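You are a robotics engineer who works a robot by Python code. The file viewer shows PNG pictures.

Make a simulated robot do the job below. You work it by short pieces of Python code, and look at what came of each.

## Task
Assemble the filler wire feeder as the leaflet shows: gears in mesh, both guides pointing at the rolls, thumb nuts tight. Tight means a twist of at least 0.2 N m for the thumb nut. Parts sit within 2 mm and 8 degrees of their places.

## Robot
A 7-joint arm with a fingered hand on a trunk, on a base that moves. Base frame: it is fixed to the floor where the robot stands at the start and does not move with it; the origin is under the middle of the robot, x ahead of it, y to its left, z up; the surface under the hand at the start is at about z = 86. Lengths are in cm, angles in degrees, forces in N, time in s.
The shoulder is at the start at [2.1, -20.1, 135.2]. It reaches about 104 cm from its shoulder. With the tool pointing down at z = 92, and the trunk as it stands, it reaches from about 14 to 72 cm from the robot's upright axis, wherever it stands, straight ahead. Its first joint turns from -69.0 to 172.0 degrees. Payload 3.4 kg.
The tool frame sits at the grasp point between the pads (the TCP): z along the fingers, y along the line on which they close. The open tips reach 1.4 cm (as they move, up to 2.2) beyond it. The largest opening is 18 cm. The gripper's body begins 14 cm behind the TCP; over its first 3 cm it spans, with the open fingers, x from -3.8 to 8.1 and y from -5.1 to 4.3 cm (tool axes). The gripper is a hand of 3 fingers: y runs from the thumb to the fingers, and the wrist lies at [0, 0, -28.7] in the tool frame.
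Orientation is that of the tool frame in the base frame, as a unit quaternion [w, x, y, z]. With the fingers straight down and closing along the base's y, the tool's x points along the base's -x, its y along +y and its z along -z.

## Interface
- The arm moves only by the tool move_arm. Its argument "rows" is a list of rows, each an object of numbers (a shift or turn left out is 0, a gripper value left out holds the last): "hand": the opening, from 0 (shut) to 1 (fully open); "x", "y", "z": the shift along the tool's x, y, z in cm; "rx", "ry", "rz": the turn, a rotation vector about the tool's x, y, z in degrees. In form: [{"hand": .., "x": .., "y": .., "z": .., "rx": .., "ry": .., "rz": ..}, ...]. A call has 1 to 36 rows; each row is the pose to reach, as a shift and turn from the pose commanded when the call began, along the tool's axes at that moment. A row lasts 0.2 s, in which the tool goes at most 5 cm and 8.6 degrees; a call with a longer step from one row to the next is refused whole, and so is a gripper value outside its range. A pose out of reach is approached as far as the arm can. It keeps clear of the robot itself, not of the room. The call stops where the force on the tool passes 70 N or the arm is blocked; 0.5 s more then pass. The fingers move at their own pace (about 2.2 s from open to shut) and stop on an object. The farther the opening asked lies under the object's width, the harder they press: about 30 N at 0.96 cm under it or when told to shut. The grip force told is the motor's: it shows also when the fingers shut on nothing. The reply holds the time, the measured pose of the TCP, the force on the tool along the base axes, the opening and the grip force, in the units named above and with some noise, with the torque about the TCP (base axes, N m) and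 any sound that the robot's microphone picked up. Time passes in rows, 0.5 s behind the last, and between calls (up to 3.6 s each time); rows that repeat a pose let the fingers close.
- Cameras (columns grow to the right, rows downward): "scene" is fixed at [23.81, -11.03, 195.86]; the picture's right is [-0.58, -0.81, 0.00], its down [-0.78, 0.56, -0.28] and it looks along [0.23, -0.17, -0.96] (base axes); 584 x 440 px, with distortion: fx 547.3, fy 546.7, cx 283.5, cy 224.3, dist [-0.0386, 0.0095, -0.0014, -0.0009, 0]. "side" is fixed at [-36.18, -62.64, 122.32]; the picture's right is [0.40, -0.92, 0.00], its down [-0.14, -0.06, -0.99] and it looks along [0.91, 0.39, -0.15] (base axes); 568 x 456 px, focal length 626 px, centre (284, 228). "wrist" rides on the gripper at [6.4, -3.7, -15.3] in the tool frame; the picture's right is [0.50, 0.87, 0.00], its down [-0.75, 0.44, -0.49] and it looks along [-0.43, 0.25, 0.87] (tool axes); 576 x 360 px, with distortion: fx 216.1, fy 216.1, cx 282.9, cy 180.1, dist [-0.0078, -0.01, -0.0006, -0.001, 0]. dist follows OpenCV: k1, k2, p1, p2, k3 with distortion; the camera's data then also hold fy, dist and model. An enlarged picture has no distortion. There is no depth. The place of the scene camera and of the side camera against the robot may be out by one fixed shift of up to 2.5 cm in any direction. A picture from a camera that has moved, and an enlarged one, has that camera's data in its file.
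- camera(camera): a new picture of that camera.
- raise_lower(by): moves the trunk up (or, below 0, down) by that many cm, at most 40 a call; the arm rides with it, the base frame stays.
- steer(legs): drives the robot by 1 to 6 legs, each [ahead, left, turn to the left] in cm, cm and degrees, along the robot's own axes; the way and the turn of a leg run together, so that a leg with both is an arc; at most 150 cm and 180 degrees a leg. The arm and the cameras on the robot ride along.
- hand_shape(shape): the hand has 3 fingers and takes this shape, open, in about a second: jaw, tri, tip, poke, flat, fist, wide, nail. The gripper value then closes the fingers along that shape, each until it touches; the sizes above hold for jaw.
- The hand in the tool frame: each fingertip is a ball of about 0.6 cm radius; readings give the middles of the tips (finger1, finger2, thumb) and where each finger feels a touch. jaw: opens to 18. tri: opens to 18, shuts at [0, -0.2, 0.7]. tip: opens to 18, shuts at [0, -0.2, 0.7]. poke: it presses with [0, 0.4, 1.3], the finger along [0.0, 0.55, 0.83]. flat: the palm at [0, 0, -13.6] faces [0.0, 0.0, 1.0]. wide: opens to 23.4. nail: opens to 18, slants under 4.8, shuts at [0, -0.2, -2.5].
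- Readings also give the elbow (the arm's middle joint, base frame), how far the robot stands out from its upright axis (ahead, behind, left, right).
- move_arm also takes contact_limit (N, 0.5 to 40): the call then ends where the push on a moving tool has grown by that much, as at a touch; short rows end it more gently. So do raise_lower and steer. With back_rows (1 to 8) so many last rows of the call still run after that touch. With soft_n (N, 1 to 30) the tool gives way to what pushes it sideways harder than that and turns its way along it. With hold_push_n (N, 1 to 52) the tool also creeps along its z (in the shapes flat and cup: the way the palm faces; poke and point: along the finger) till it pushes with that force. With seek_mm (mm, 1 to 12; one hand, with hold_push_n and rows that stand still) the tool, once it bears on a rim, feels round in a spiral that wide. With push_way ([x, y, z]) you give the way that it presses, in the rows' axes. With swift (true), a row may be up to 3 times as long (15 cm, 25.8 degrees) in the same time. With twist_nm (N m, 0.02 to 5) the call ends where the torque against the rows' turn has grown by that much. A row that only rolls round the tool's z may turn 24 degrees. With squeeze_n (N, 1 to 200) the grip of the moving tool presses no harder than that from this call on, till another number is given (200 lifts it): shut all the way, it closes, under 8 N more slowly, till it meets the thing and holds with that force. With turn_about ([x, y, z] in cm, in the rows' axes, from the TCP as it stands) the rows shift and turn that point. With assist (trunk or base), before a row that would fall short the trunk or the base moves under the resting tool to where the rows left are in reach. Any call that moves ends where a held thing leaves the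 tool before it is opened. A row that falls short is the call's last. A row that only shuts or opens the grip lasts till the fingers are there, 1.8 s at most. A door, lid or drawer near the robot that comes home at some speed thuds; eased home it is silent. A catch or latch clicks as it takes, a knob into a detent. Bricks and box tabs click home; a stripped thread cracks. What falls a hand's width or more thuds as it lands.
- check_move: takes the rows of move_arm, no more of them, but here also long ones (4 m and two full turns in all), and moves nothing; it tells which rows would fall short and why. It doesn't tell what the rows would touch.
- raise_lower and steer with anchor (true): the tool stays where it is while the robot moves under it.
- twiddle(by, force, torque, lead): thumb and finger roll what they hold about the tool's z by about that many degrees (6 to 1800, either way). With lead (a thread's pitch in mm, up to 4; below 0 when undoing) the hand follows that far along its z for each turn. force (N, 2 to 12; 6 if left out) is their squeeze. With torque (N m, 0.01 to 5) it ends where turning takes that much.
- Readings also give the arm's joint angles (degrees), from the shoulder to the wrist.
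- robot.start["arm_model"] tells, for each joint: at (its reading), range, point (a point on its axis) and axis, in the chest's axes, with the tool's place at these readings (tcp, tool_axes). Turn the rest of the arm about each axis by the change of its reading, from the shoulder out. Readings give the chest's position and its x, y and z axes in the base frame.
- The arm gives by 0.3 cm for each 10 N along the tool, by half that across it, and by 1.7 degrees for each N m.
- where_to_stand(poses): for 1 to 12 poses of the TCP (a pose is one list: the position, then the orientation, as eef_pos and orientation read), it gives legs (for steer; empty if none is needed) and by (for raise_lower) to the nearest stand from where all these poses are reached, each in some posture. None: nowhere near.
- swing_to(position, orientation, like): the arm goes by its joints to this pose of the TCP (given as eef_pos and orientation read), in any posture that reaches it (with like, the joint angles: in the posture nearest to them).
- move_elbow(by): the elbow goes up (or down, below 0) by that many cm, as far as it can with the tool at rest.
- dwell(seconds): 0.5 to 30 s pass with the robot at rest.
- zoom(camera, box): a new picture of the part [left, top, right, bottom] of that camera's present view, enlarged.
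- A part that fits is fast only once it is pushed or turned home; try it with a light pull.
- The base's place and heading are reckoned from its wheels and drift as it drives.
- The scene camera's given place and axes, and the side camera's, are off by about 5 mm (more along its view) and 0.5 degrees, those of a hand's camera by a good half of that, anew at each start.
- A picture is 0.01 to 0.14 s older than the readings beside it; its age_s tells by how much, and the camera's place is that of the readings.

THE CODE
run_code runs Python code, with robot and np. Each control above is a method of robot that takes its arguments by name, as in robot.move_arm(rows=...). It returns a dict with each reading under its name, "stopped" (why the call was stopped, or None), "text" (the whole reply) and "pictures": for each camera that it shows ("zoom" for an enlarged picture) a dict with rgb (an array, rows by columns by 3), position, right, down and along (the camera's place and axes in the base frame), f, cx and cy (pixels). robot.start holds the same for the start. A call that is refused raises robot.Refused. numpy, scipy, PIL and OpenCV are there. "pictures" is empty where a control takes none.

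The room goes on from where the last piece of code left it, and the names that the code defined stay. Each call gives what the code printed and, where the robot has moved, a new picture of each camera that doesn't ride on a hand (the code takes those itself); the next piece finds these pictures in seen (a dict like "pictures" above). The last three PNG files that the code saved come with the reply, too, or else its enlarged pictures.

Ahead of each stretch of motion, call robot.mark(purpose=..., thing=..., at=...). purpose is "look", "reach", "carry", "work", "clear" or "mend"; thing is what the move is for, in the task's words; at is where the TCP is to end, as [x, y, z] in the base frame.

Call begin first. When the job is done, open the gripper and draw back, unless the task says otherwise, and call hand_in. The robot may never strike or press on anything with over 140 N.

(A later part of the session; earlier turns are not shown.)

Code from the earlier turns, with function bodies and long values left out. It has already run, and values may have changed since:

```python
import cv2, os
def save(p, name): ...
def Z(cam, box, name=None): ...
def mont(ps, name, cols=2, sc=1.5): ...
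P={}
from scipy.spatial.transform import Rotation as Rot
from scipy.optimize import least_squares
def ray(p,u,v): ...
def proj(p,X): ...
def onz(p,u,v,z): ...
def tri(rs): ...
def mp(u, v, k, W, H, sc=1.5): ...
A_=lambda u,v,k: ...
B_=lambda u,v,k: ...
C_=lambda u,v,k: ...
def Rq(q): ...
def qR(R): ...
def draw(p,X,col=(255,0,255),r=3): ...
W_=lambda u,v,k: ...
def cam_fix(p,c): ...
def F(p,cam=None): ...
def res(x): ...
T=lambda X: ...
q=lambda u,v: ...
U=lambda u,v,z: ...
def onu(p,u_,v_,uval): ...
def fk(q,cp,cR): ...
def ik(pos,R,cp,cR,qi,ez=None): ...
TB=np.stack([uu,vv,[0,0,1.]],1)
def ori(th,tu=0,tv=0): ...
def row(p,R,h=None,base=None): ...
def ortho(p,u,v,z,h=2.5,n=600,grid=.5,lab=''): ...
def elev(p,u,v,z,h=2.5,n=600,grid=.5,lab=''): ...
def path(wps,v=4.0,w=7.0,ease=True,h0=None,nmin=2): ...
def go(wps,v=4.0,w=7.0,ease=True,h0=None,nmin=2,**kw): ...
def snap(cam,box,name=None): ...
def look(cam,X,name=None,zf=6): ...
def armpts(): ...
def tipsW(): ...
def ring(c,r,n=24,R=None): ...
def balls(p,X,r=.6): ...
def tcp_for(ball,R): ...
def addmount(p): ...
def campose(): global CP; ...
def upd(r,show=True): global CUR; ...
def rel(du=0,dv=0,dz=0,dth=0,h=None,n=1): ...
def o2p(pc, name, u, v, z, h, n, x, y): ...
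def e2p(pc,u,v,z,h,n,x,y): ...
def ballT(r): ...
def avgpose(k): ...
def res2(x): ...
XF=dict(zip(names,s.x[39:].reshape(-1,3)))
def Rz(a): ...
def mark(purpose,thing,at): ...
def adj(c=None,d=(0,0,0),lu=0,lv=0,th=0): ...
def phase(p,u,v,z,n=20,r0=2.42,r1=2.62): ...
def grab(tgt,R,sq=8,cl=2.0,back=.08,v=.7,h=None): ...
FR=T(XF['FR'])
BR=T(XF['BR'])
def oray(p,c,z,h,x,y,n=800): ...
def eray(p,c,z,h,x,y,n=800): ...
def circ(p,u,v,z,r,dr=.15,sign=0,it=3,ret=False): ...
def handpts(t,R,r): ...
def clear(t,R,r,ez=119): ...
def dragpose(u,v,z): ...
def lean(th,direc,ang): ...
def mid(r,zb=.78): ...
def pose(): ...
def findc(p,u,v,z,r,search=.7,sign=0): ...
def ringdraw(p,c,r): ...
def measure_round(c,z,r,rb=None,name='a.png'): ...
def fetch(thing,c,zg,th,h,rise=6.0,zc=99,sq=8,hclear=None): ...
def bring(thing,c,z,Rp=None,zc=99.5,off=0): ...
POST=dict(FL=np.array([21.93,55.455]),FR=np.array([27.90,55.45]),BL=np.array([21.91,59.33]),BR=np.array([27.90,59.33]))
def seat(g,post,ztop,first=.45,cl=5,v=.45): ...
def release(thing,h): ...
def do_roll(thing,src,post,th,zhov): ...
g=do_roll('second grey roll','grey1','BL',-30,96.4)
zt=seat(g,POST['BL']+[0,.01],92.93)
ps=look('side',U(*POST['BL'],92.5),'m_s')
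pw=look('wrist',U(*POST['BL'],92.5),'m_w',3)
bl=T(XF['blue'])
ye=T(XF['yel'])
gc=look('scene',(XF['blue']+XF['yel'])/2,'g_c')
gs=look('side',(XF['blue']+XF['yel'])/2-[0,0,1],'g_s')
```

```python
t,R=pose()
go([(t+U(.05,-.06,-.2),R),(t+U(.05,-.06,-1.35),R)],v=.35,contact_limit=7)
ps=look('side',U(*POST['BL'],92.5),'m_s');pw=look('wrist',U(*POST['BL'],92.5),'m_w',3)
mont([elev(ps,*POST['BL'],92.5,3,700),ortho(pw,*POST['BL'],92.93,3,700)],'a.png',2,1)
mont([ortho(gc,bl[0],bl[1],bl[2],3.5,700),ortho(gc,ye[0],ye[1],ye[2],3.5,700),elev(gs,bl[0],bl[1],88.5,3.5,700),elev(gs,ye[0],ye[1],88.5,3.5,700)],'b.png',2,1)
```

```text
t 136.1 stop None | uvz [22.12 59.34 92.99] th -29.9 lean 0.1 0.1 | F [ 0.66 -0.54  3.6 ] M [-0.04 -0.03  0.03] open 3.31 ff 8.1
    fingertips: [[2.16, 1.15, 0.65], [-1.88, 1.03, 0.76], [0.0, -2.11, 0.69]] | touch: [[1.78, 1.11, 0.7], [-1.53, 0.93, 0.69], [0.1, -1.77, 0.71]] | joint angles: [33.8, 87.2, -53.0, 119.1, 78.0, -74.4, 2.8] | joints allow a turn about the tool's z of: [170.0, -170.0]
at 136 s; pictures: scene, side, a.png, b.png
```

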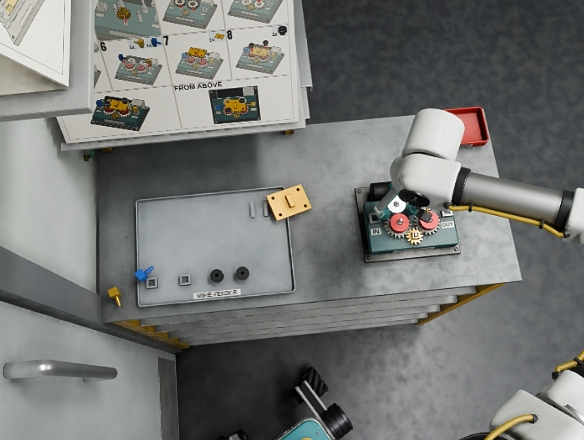

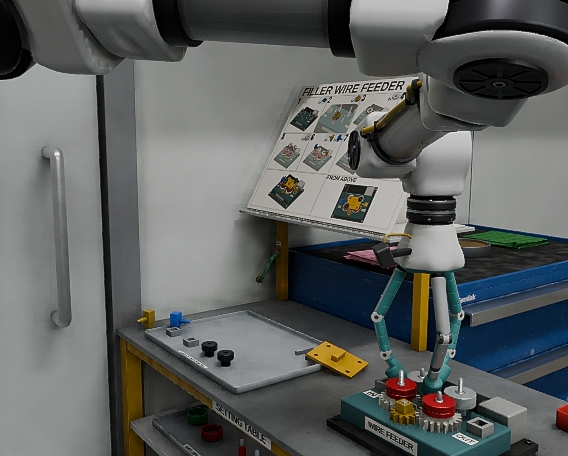

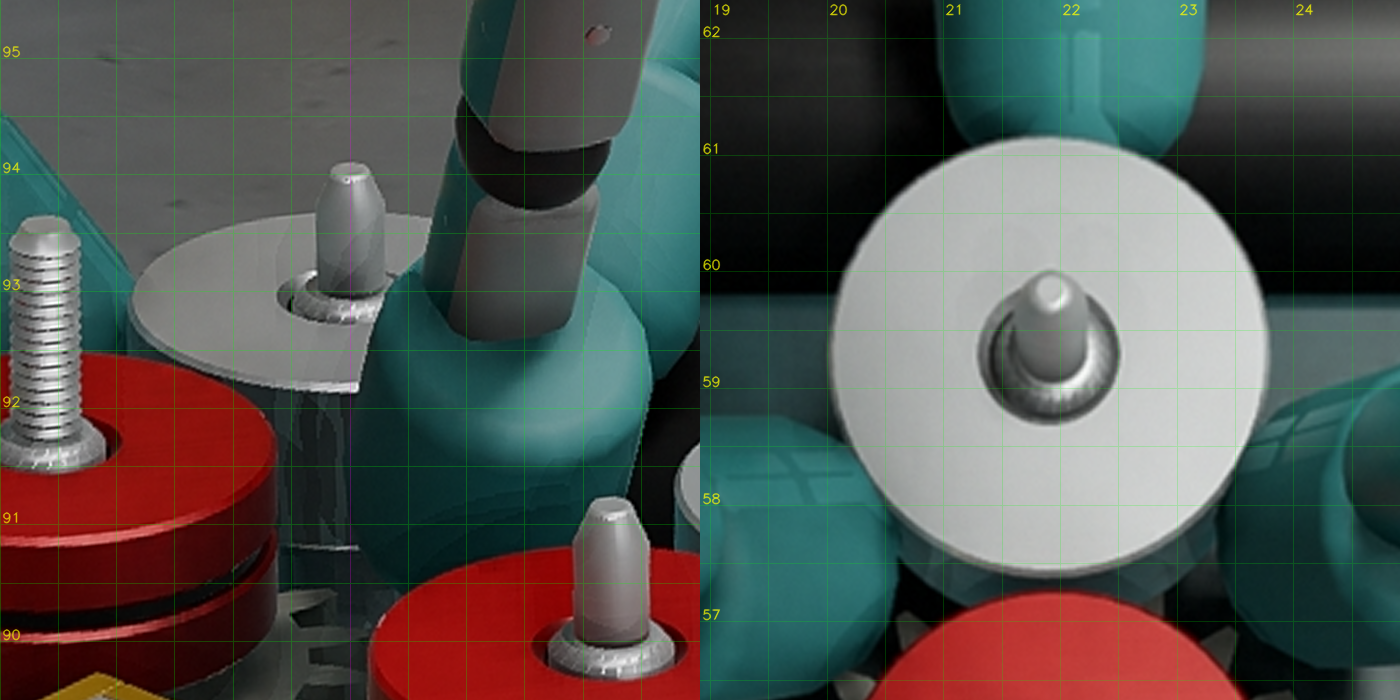

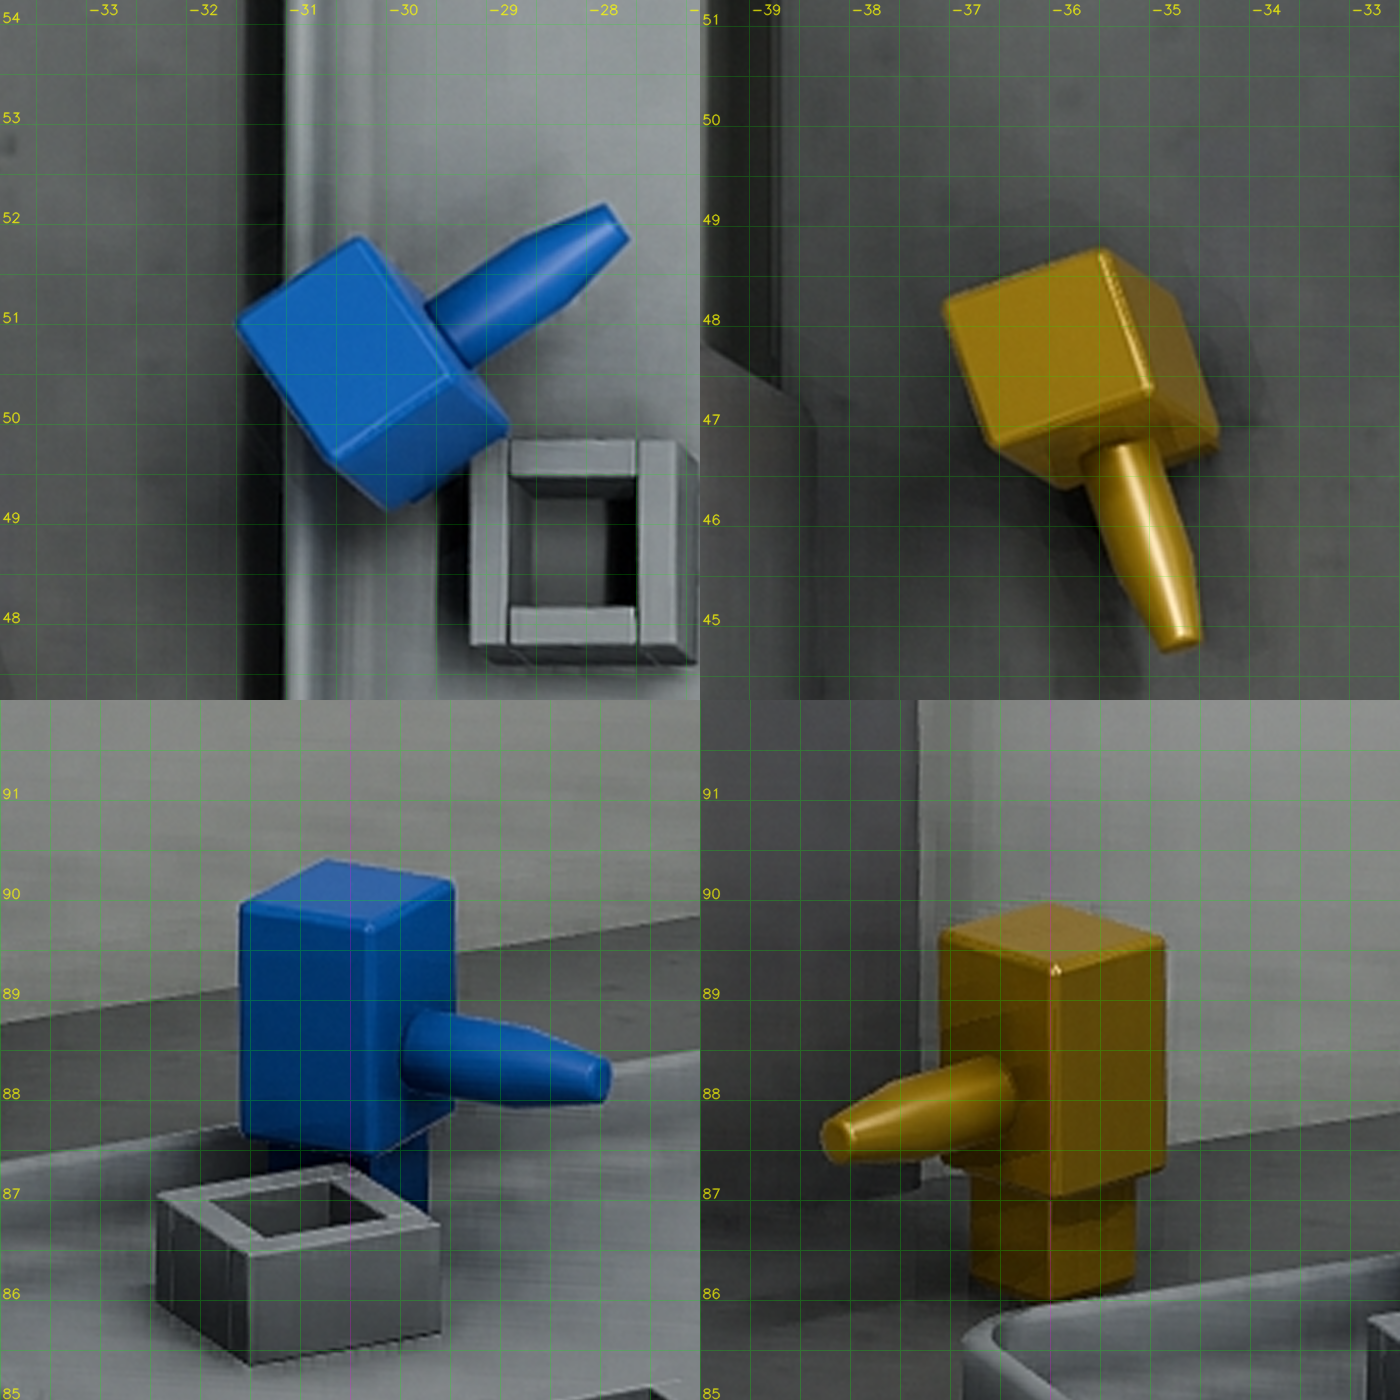

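```python
def handpts(t,R,r):
    a=np.radians(np.arange(0,360,15));pts=[]
    for z,rad in [(-13.7,4.2),(-15,4.4),(-16.5,4.2),(-18,3.6),(-19.2,3.1),(-21,3.1),(-23,3.1),(-25,3.8),(-29,3.8)]:
        pts+=[('body',np.array([rad*np.cos(x),rad*np.sin(x),z]),0) for x in a]
    for nm,d in [('f1',(.866,.5)),('f2',(-.866,.5)),('th',(0,-1))]:
        J=[(r,.7),(2.85+.86*r,-1.7),(5.4+.35*r,-6.4),(3.2,-14)] if nm!='th' else [(r,.7),(2.1+.9*r,-2.1),(5.9+.35*r,-6.2),(3.2,-14)]
        for (r0,z0),(r1,z1) in zip(J[:-1],J[1:]):
            for f in np.linspace(0,1,6): rr=r0+f*(r1-r0);pts.append((nm,np.array([rr*d[0],rr*d[1],z0+f*(z1-z0)]),.8))
    pts.append(('cam',np.array([6.4,-3.7,-15.6]),2.1))
    return [(n,T(t+R@p),rad) for n,p,rad in pts]
def gpose(c,nose,R,z): 
    a=np.radians(nose);return U(c[0]+.2*np.cos(a),c[1]+.2*np.sin(a),z)-R@np.array([0,.81,.72])
Ry=ori(116,12)
for z in (88.95,90.9): print(T(gpose(ye,288,Ry,z)),clear(gpose(ye,288,Ry,z),Ry,2.0))
release('second grey roll',.245)
t,R=pose();tg=gpose(ye,288,Ry,90.9);mark('reach','yellow guide',gpose(ye,288,Ry,88.95))
go([(t+U(0,0,2),R,.245),(t+U(-1,0,4.6),R,.245),(U(-4,54,99.5),ori(45,6),.18),(tg+U(7,.5,5.5),Ry,.15),(tg+U(1.5,0,1.6),Ry,.15),(tg,Ry,.15)],v=3.2,w=8)
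armpts();tw=tipsW();print([T(x) for x in tw])
pw=look('wrist',XF['yel'],'g_w',4);ps=look('side',XF['yel'],'g_s')
mont([ortho(pw,ye[0],ye[1],ye[2],3,700),elev(balls(ps,tw),ye[0],ye[1],90,4,700),snap('wrist',None),snap('side',[90,200,260,340])],'a.png',2,1)
```

```text
[-36.13  48.3   89.73] (array([  65.,   18.,  -82.,   90.,   63.,  -78., -105.]), np.float64(0.0), {'wall': (1.1, 'f2'), 'ledge': (14.6, 'cam'), 'frame': (0.1, 'f2'), 'leaflet': (16.0, 'cam')})
[-36.13  48.3   91.68] (array([  64.,   17.,  -79.,   91.,   63.,  -81., -105.]), np.float64(0.0), {'wall': (1.1, 'f2'), 'ledge': (14.5, 'cam'), 'frame': (0.1, 'f2'), 'leaflet': (15.8, 'cam')})
t 143.5 stop None | uvz [-36.09  48.36  91.63] th 114.9 lean 11.9 0.0 | F [-0.92  0.39  0.3 ] M [-0.01 -0.01 -0.04] open 2.81 ff 0.0
    fingertips: [[1.76, 0.99, 0.63], [-1.69, 0.93, 0.72], [0.03, -2.03, 0.72]] | joint angles: [60.8, 16.3, -74.3, 91.8, 59.5, -85.0, -105.5] | joints allow a turn about the tool's z of: [320.0, -70.0]
elbow [  5.74  44.65 117.14] wrist [-30.79  47.8  119.92] cap [-29.27  38.94 119.56] chest [0.52, -0.28, 134.9]
[array([-34.25,  48.22,  90.6 ]), array([-37.34,  46.8 ,  91.16]), array([-37.06,  50.21,  91.1 ])]
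at 143 s; pictures: scene, side, a.png
```

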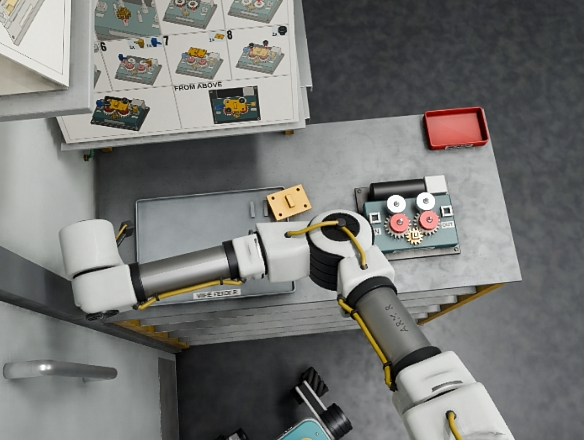

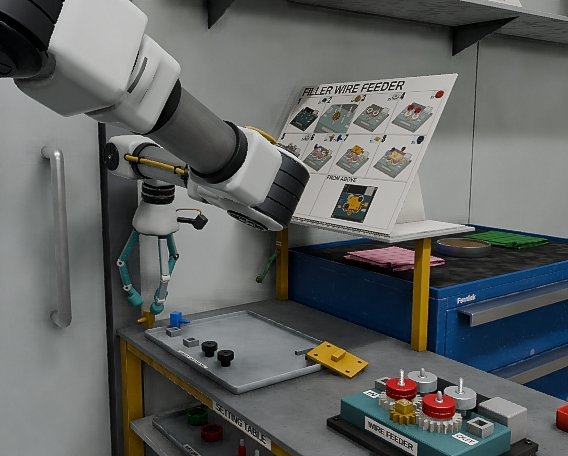

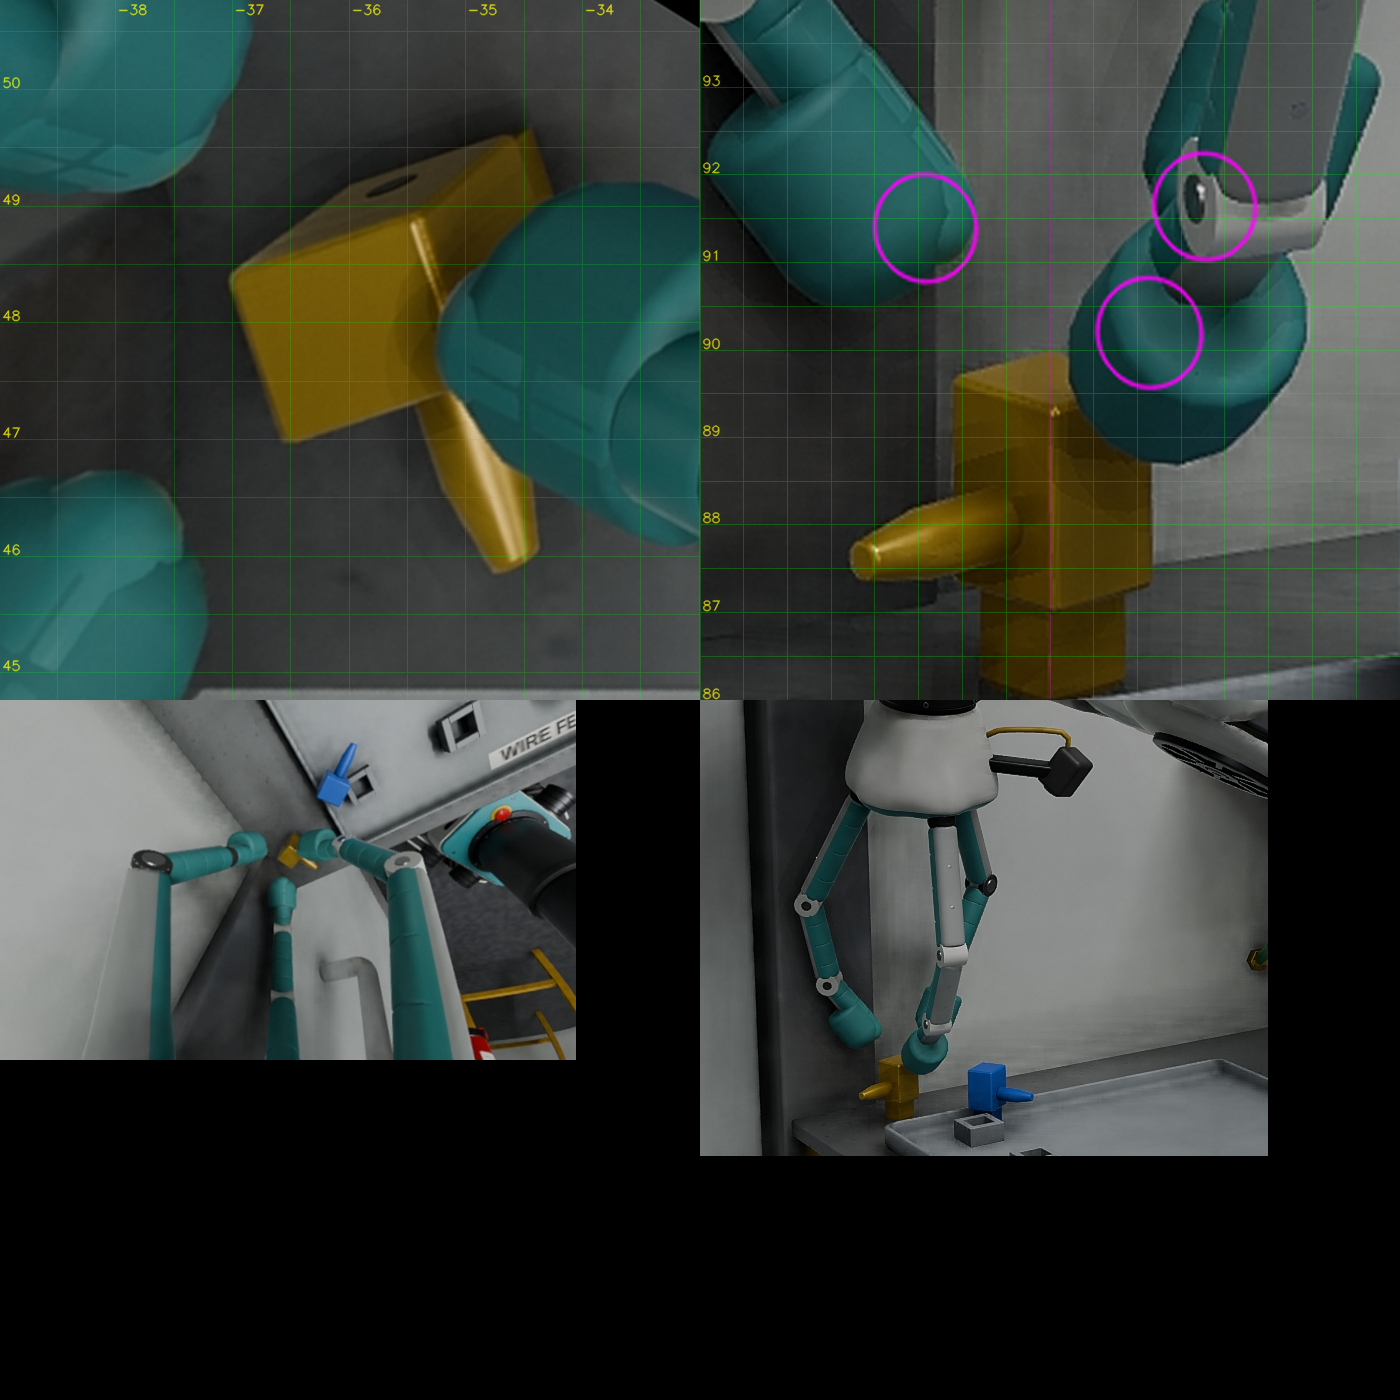

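```python
t,R=pose()
r=go([(t+U(-.04,.05,-1.95),R)],v=.5,contact_limit=3)
if not r['stopped']: upd(robot.move_arm(rows=[{'hand':0.0},{'hand':0.0}],squeeze_n=8))
tw=tipsW();print([T(x) for x in tw])
pw=look('wrist',XF['yel'],'g_w',4);ps=look('side',XF['yel'],'g_s')
mont([ortho(pw,ye[0],ye[1],ye[2],3,700),elev(ps,ye[0],ye[1],88.5,3,700)],'a.png',2,1)
```

```text
t 145.1 stop None | uvz [-36.16  48.64  89.7 ] th 114.9 lean 12.1 0.0 | F [-0.37 -0.56  0.3 ] M [-0.01 -0.01 -0.01] open 2.81 ff 0.1
    fingertips: [[1.76, 0.99, 0.63], [-1.69, 0.93, 0.72], [0.03, -2.03, 0.72]] | joint angles: [59.6, 16.0, -75.1, 89.9, 58.4, -83.0, -106.6] | joints allow a turn about the tool's z of: [320.0, -70.0]
t 146.8 stop None | uvz [-36.14  48.67  89.68] th 114.9 lean 12.1 -0.0 | F [ 0.89  0.06 -0.9 ] M [ 0.    0.01 -0.02] open 1.0 ff 8.2
    mean force: [0.1, 0.18, 0.33] | fingertips: [[1.25, 0.52, 0.6], [-1.27, 0.57, 0.73], [0.01, -0.18, 0.52]] | touch: [[0.93, 0.63, 0.77], [-0.96, 0.61, 0.6], [0.0, 0.2, 0.57]] | joint angles: [59.6, 16.0, -75.1, 89.9, 58.4, -82.9, -106.6] | joints allow a turn about the tool's z of: [320.0, -70.0]
[array([-34.94,  48.73,  88.81]), array([-37.18,  47.61,  89.16]), array([-36.32,  48.84,  89.19])]
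at 147 s; pictures: scene, side, a.png
```

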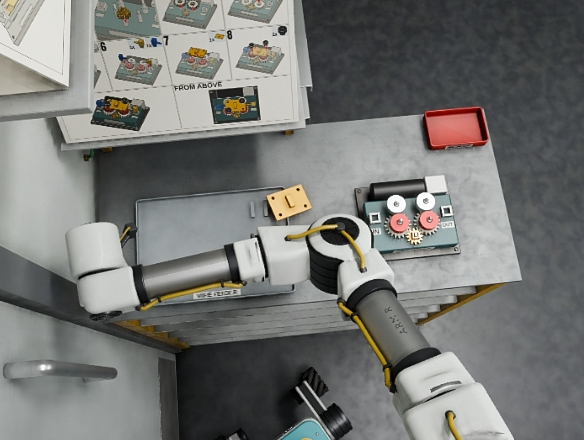

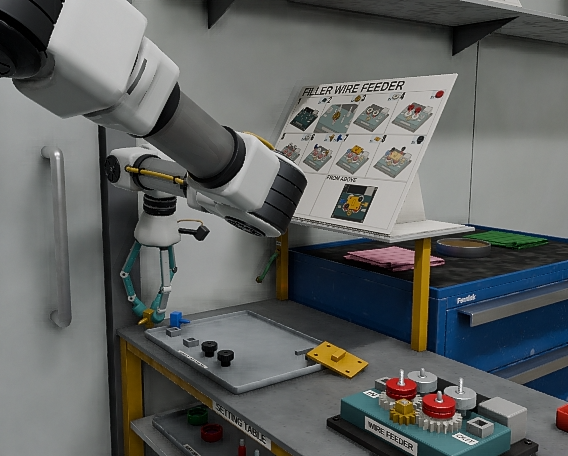

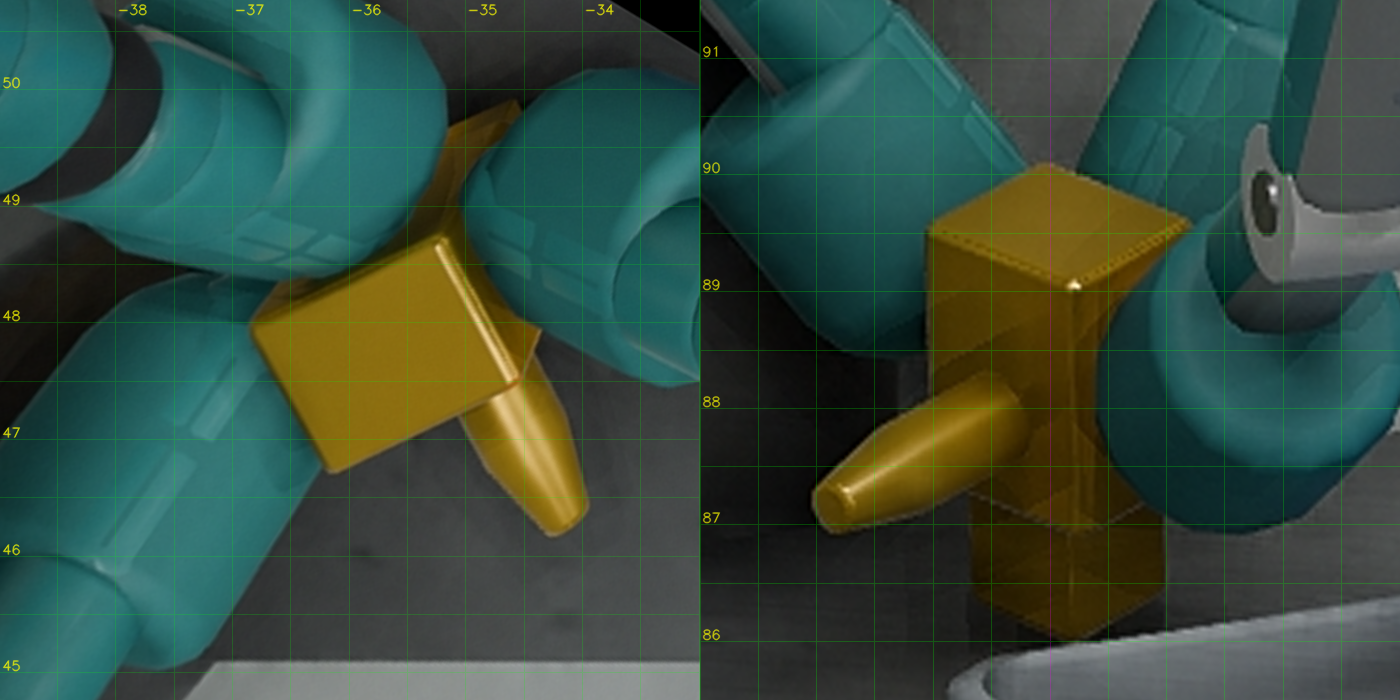

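```python
def fitpose(ob,c0,yaw0):
    """ob: (camera, pixel, model point); returns origin (table coords) and rotation in table axes"""
    def f(x):
        Rm=Rot.from_rotvec(x[3:]).as_matrix()@Rz(yaw0)
        return np.concatenate([(proj(p,TB@(x[:3]+Rm@np.array(m,float)))[0]-uv)*(((TB@x[:3])-p['position'])@p['along'])/p['f'] for p,uv,m in ob])
    s=least_squares(f,np.r_[c0,0,0,0],loss='soft_l1',f_scale=.03)
    Rm=Rot.from_rotvec(s.x[3:]).as_matrix()@Rz(yaw0)
    print('origin',s.x[:3],'yaw %.1f lean u %.1f v %.1f'%(np.degrees(np.arctan2(Rm[1,0],Rm[0,0])),np.degrees(Rm[0,2]),np.degrees(Rm[1,2])),'res',np.round(np.linalg.norm(s.fun.reshape(-1,2),axis=1),2))
    return s.x[:3],Rm
def EO(p,c,z,h,n,lst): return [(p,e2p(p,c[0],c[1],z,h,n,x%n,y%n),m) for (x,y),m in lst]
def OO(p,c,z,h,n,lst): return [(p,o2p(p,'',c[0],c[1],z,h,n,x%n,y%n),m) for (x,y),m in lst]
b=.79;NOSE=(2.73,0,-1.65)
ob=EO(ps,ye,88.5,3,700,[((927,229),(b,-b,0)),((1047,163),(-b,-b,0)),((1190,222),(-b,b,0)),((1075,287),(b,b,0)),((833,503),NOSE),((1075,642),(.6,.6,-3.45)),((973,596),(.6,-.6,-3.45)),((1166,590),(-.6,.6,-3.45))])
ob+=OO(pw,ye,ye[2],3,700,[((250,322),(-b,-b,0)),((443,235),(-b,b,0)),((521,381),(b,b,0)),((332,474),(b,-b,0)),((560,520),NOSE)])
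go_,Rm=fitpose(ob,ye,295)
def hand_for(o,Rm,o2,R2):
    """tool pose that takes a held part from (o,Rm) to (o2,R2), all in table axes"""
    t,R=pose();Rd=TB@R2@Rm.T@TB.T
    return U(*o2)+Rd@(t-U(*o)),Rd@R
OUT=T(XF['OUT']);IN=T(XF['IN'])
tg,Rp=hand_for(go_,Rm,(OUT[0],OUT[1],OUT[2]+3.45+.6),Rz(180));print(T(tg),(TB.T@Rp)[:,2])
H=handpts(tg-[0,0,1.7],Rp,1.9)
for nm,X in dict(FR=FR,BR=BR).items(): print(nm,min((round(np.hypot(np.hypot(p[0]-X[0],p[1]-X[1]),max(0,p[2]-X[2]))-rad,2),n) for n,p,rad in H))
t,R=pose();mark('carry','yellow guide',tg)
sl=lambda f:(Rot.from_rotvec(Rot.from_matrix(Rp@R.T).as_rotvec()*f)).as_matrix()@R
wps=[(t+U(.3,0,1.6),R),(t+U(2.5,.5,6),R),(U(-18,51,99.5),sl(.25)),(U(12,55,101),sl(.75)),(tg+U(-3.5,-.3,4.8),Rp),(tg+U(-.3,0,2.2),Rp),(tg,Rp)]
print(robot.check_move(rows=path(wps,v=3.2))['text'])
go(wps,v=3.2)
t,R=pose();X=XF['OUT']+[0,0,2]
pw=look('wrist',X,'g_w',4);ps=look('side',X,'g_s');pc=look('scene',X,'g_c')
mont([ortho(pc,OUT[0],OUT[1],95.4,3,800),elev(ps,OUT[0],OUT[1],93.2,3,800),ortho(pw,OUT[0],OUT[1],95.4,3,800),pw],'a.png',2,1)
```

```text
origin [-35.66  47.71  89.7 ] yaw -68.5 lean u 9.0 v -5.2 res [0.04 0.09 0.04 0.12 0.11 0.05 0.04 0.02 0.06 0.04 0.1  0.05 0.2 ]
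[33.33 57.46 95.21] [-0.06  0.08 -0.99]
FR (np.float64(3.27), 'f1')
BR (np.float64(2.87), 'f2')
every row is in reach
fingertips at the last pose, as now bent (base frame): [[32.5, -56.6, 94.8], [34.8, -57.8, 94.9], [33.2, -57.9, 94.9]]
t 152.8 stop None | uvz [33.22 57.75 95.38] th 3.4 lean 3.3 -5.1 | F [-0.79 -0.23 -1.1 ] M [ 0.01 -0.02  0.04] open 1.0 ff 8.0
    fingertips: [[1.32, 0.66, 0.54], [-1.32, 0.58, 0.56], [-0.02, -0.29, 0.66]] | touch: [[0.84, 0.71, 0.74], [-0.95, 0.54, 0.59], [-0.02, 0.26, 0.55]] | joint angles: [34.1, 107.7, -64.1, 122.2, 85.0, -52.1, -42.5] | joints allow a turn about the tool's z of: [210.0, -120.0]
at 153 s; pictures: scene, side, a.png
```

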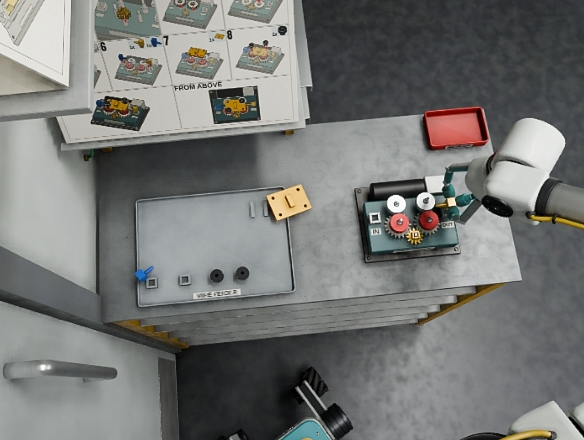

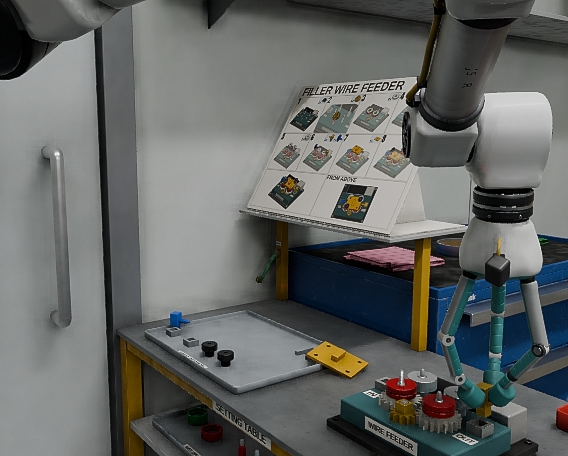

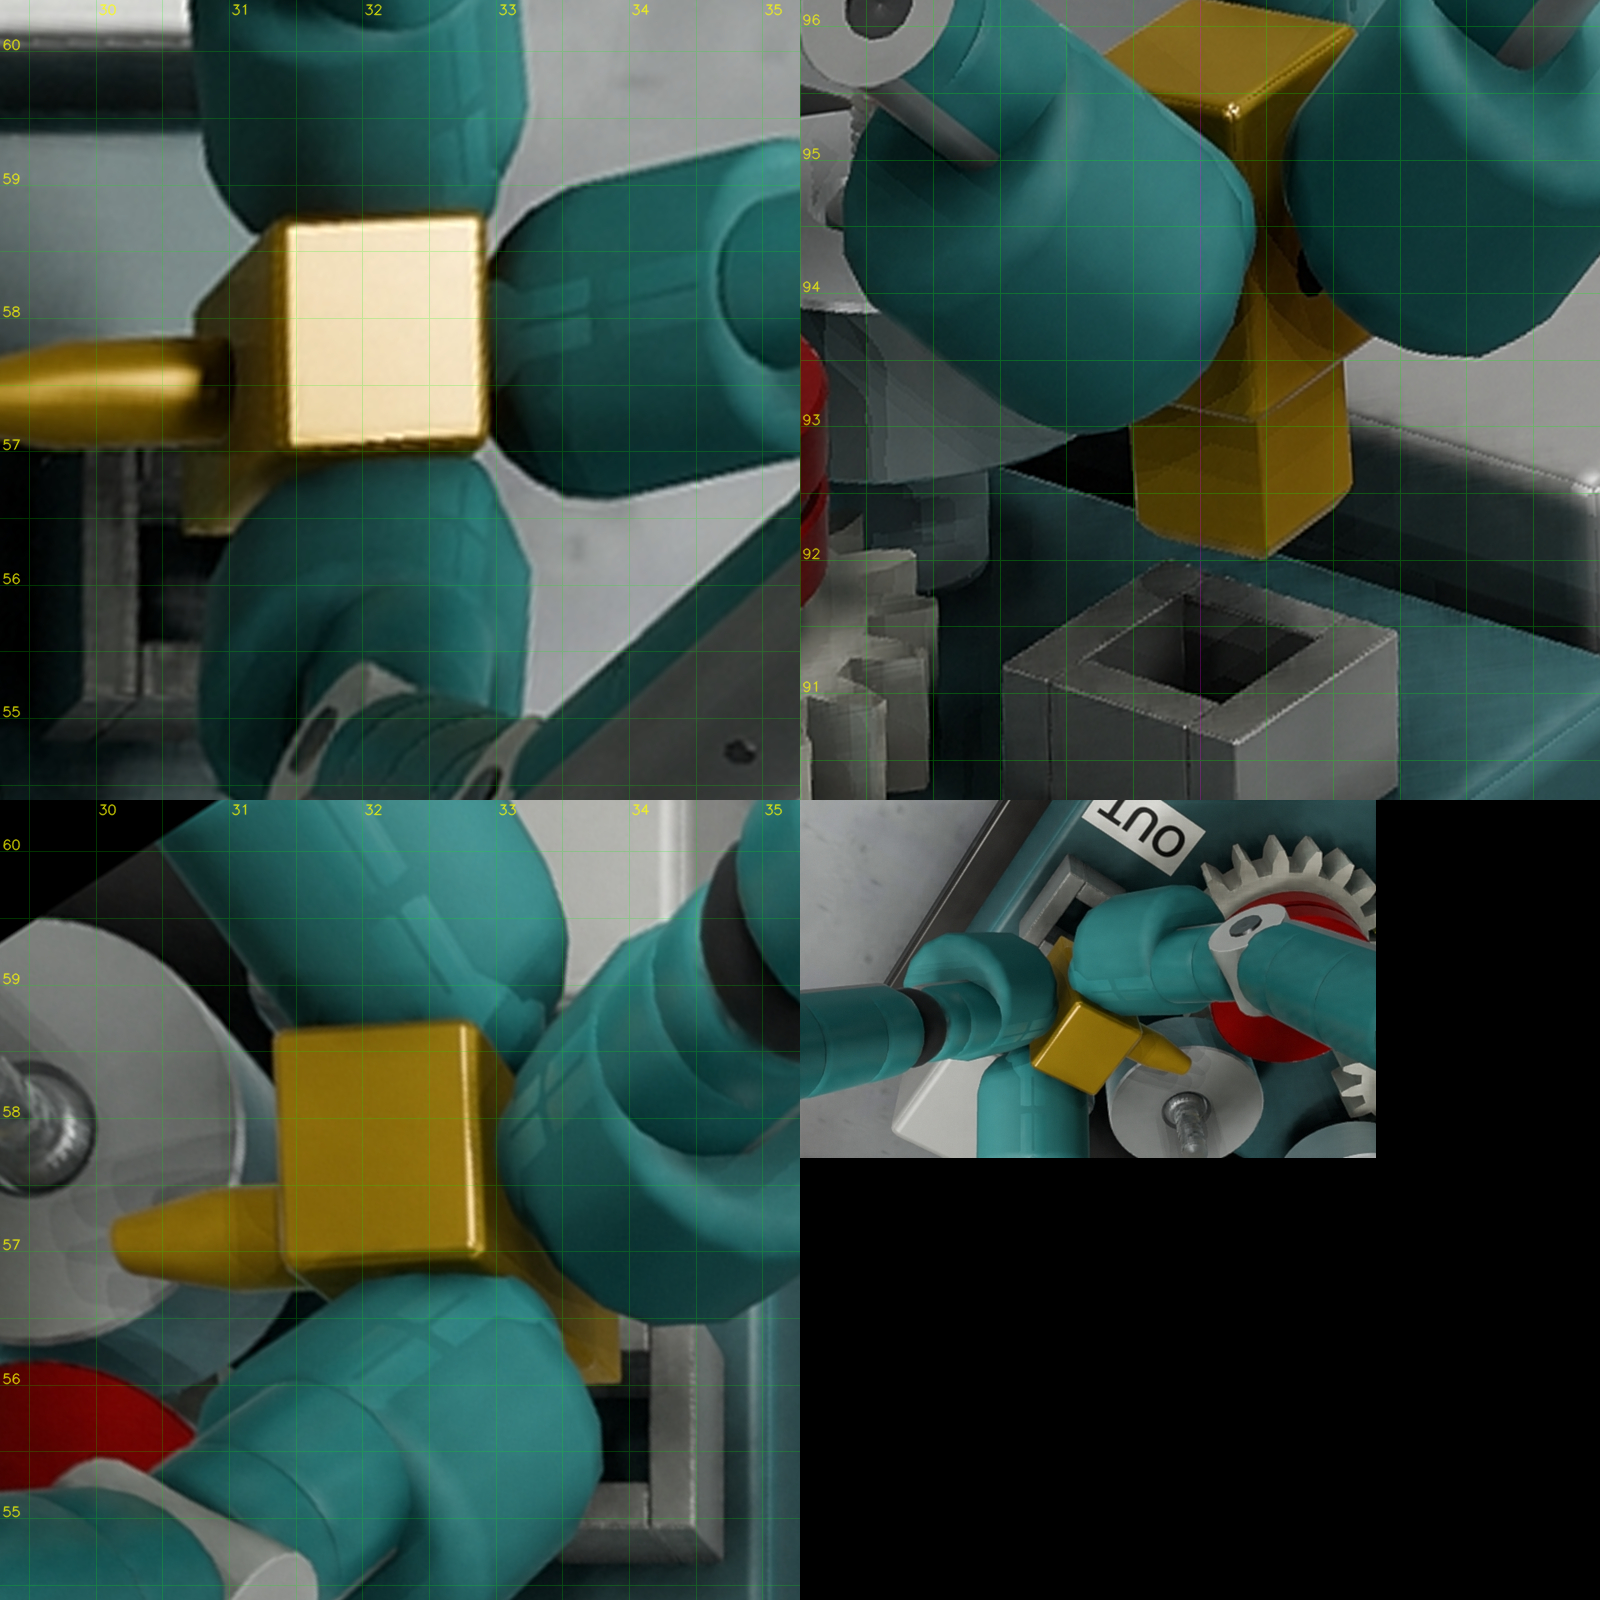

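```python
def fitpose(ob,c0,yaw0,fix=[],dims=None):
    d0=np.array(dims if dims is not None else [.77,.89,2.37,.6,3.46])
    def mp_(m,d):
        if m[0]=='T': return np.array([m[1]*d[0],m[2]*d[1],0])
        if m[0]=='B': return np.array([m[1]*d[0],m[2]*d[1],-d[2]])
        if m[0]=='P': return np.array([m[1]*d[3],m[2]*d[3],-d[4]])
        return np.array(m,float)
    def f(x):
        Rm=Rot.from_rotvec(x[3:6]).as_matrix()@Rz(yaw0);r=[]
        for p,uv,m in ob:
            X=x[:3]+Rm@mp_(m,d0+x[9:])+(x[6:9] if p['cam']=='wrist' else 0)
            r+=list((proj(p,TB@X)[0]-uv)*(((TB@X)-p['position'])@p['along'])/p['f'])
        for p,uv,X in fix:
            X=np.array(X)+x[6:9];r+=list((proj(p,TB@X)[0]-uv)*(((TB@X)-p['position'])@p['along'])/p['f'])
        return np.r_[r,x[6:9]*.15,x[9:]*.5]
    s=least_squares(f,np.r_[c0,np.zeros(11)],loss='soft_l1',f_scale=.02)
    Rm=Rot.from_rotvec(s.x[3:6]).as_matrix()@Rz(yaw0);d=d0+s.x[9:]
    print('origin',s.x[:3],'peg end',s.x[:3]+Rm@[0,0,-d[4]],'yaw %.1f lean u %.1f v %.1f'%(np.degrees(np.arctan2(Rm[1,0],Rm[0,0])),np.degrees(Rm[0,2]),np.degrees(Rm[1,2])),'wrist off',s.x[6:9],'dims',d,'\nres',np.round(np.linalg.norm(s.fun[:-8].reshape(-1,2),axis=1),2))
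    return s.x[:3],Rm,d
ob=EO(ps,OUT,93.2,3,800,[((1233,108),('T',-1,1)),((1357,31),('T',-1,-1)),((1257,417),('B',-1,1)),((1267,559),('P',-1,1)),((1137,522),('P',1,1)),((1353,484),('P',-1,-1))])
ob+=OO(pc,OUT,95.4,3,800,[((280,217),('T',1,-1)),((484,210),('T',-1,-1)),((489,452),('T',-1,1)),((285,458),('T',1,1)),((184,535),('B',1,1))])
ob+=OO(pw,OUT,95.4,3,800,[((274,1032),('T',1,-1)),((474,1020),('T',-1,-1)),((484,1257),('T',-1,1)),((281,1268),('T',1,1)),((621,1384),('P',-1,1))])
fix=OO(pw,OUT,95.4,3,800,[((695,1526),(OUT[0]+1.08,OUT[1]-1.08,OUT[2])),((648,1484),(OUT[0]+.63,OUT[1]-.63,OUT[2]))])
go_,Rm,dG=fitpose(ob,[32.2,57.8,95.8],180,fix)
# the socket's mouth, from the start pictures
bs,bd=F(P['base_sc2']),F(P['base_sd2'])
mont([ortho(bs,OUT[0],OUT[1],OUT[2],1.3,600),ortho(bd,OUT[0],OUT[1],OUT[2],1.3,600),ortho(bs,IN[0],IN[1],IN[2],1.3,600),ortho(bd,IN[0],IN[1],IN[2],1.3,600)],'a.png',2,1);print(OUT,IN)
```

```text
origin [32.09 57.81 95.64] peg end [32.28 57.96 92.2 ] yaw -178.6 lean u -3.3 v -2.6 wrist off [ 0.06 -0.05 -0.16] dims [0.77 0.87 2.32 0.6  3.45] 
res [0.02 0.06 0.04 0.04 0.02 0.02 0.02 0.03 0.04 0.03 0.11 0.01 0.01 0.01 0.02 0.01 0.02 0.02]
[32.28 57.39 91.34] [17.52 57.39 91.33]
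at 153 s; pictures: a.png
```

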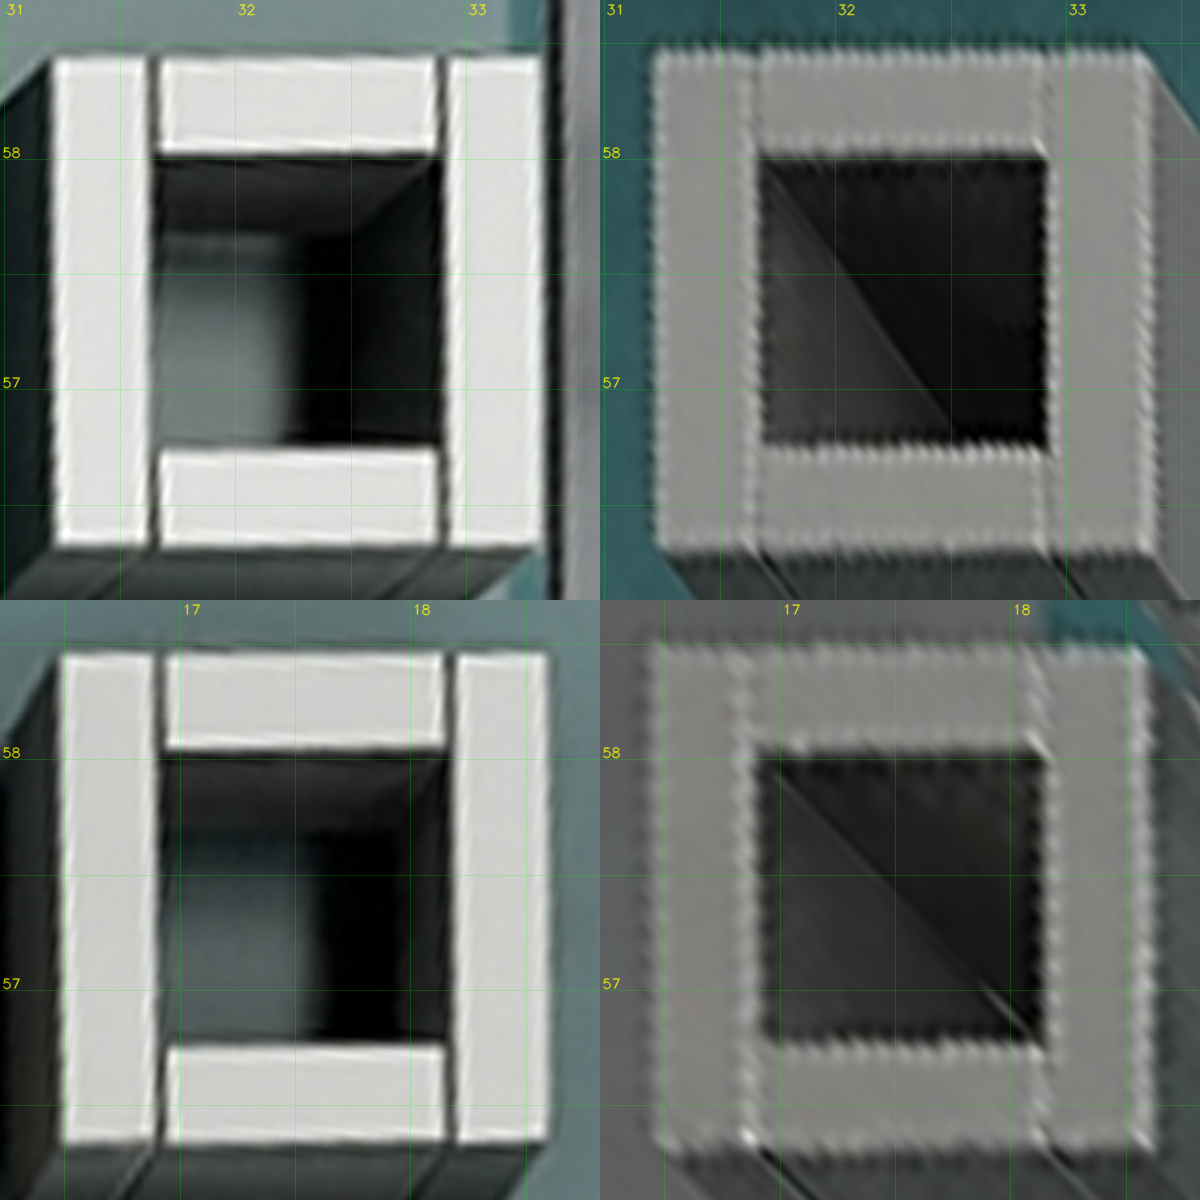

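```python
tg,Rp=hand_for(go_,Rm,(32.28,57.39,91.34+3.45+.17),Rz(180))
mark('carry','yellow guide',tg-[0,0,1.3])
go([(tg,Rp)],v=.4,w=1.8,contact_limit=2.5)
X=XF['OUT']+[0,0,1.7]
pw=look('wrist',X,'g_w',4);ps=look('side',X,'g_s');pc=look('scene',X,'g_c')
def boxdraw(p,o,Rm,d,off=0):
    q=dict(p);im=np.asarray(p['rgb']).astype(np.uint8).copy()
    for (hx,hy,z) in [(d[0],d[1],0),(d[0],d[1],-d[2]),(d[3],d[3],-d[4])]:
        for sx in (-1,1):
            for sy in (-1,1):
                x=proj(p,TB@(o+off+Rm@[sx*hx,sy*hy,z]))[0];cv2.circle(im,(int(round(x[0]*16)),int(round(x[1]*16))),8,(0,255,255),-1,cv2.LINE_AA,4)
    q['rgb']=im;return q
mont([ortho(pc,OUT[0],OUT[1],94.96,2.2,800),elev(ps,OUT[0],OUT[1],93.1,2.6,800),ortho(pw,OUT[0]+.4,OUT[1]-.4,94.96,2.2,800),elev(ps,OUT[0],OUT[1],91.7,1.3,800)],'a.png',2,1)
```

```text
t 154.2 stop None | uvz [33.37 57.4  94.74] th 1.7 lean 6.7 -2.7 | F [ 1.51  0.19 -0.3 ] M [-0.01  0.03 -0.01] open 0.98 ff 8.5
    fingertips: [[1.32, 0.66, 0.54], [-1.32, 0.58, 0.56], [-0.02, -0.29, 0.66]] | touch: [[0.92, 0.69, 0.71], [-0.9, 0.55, 0.58], [-0.07, 0.25, 0.66]] | joint angles: [34.7, 107.2, -64.6, 118.9, 92.1, -51.5, -47.6] | joints allow a turn about the tool's z of: [220.0, -120.0]
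at 154 s; pictures: scene, side, a.png
```

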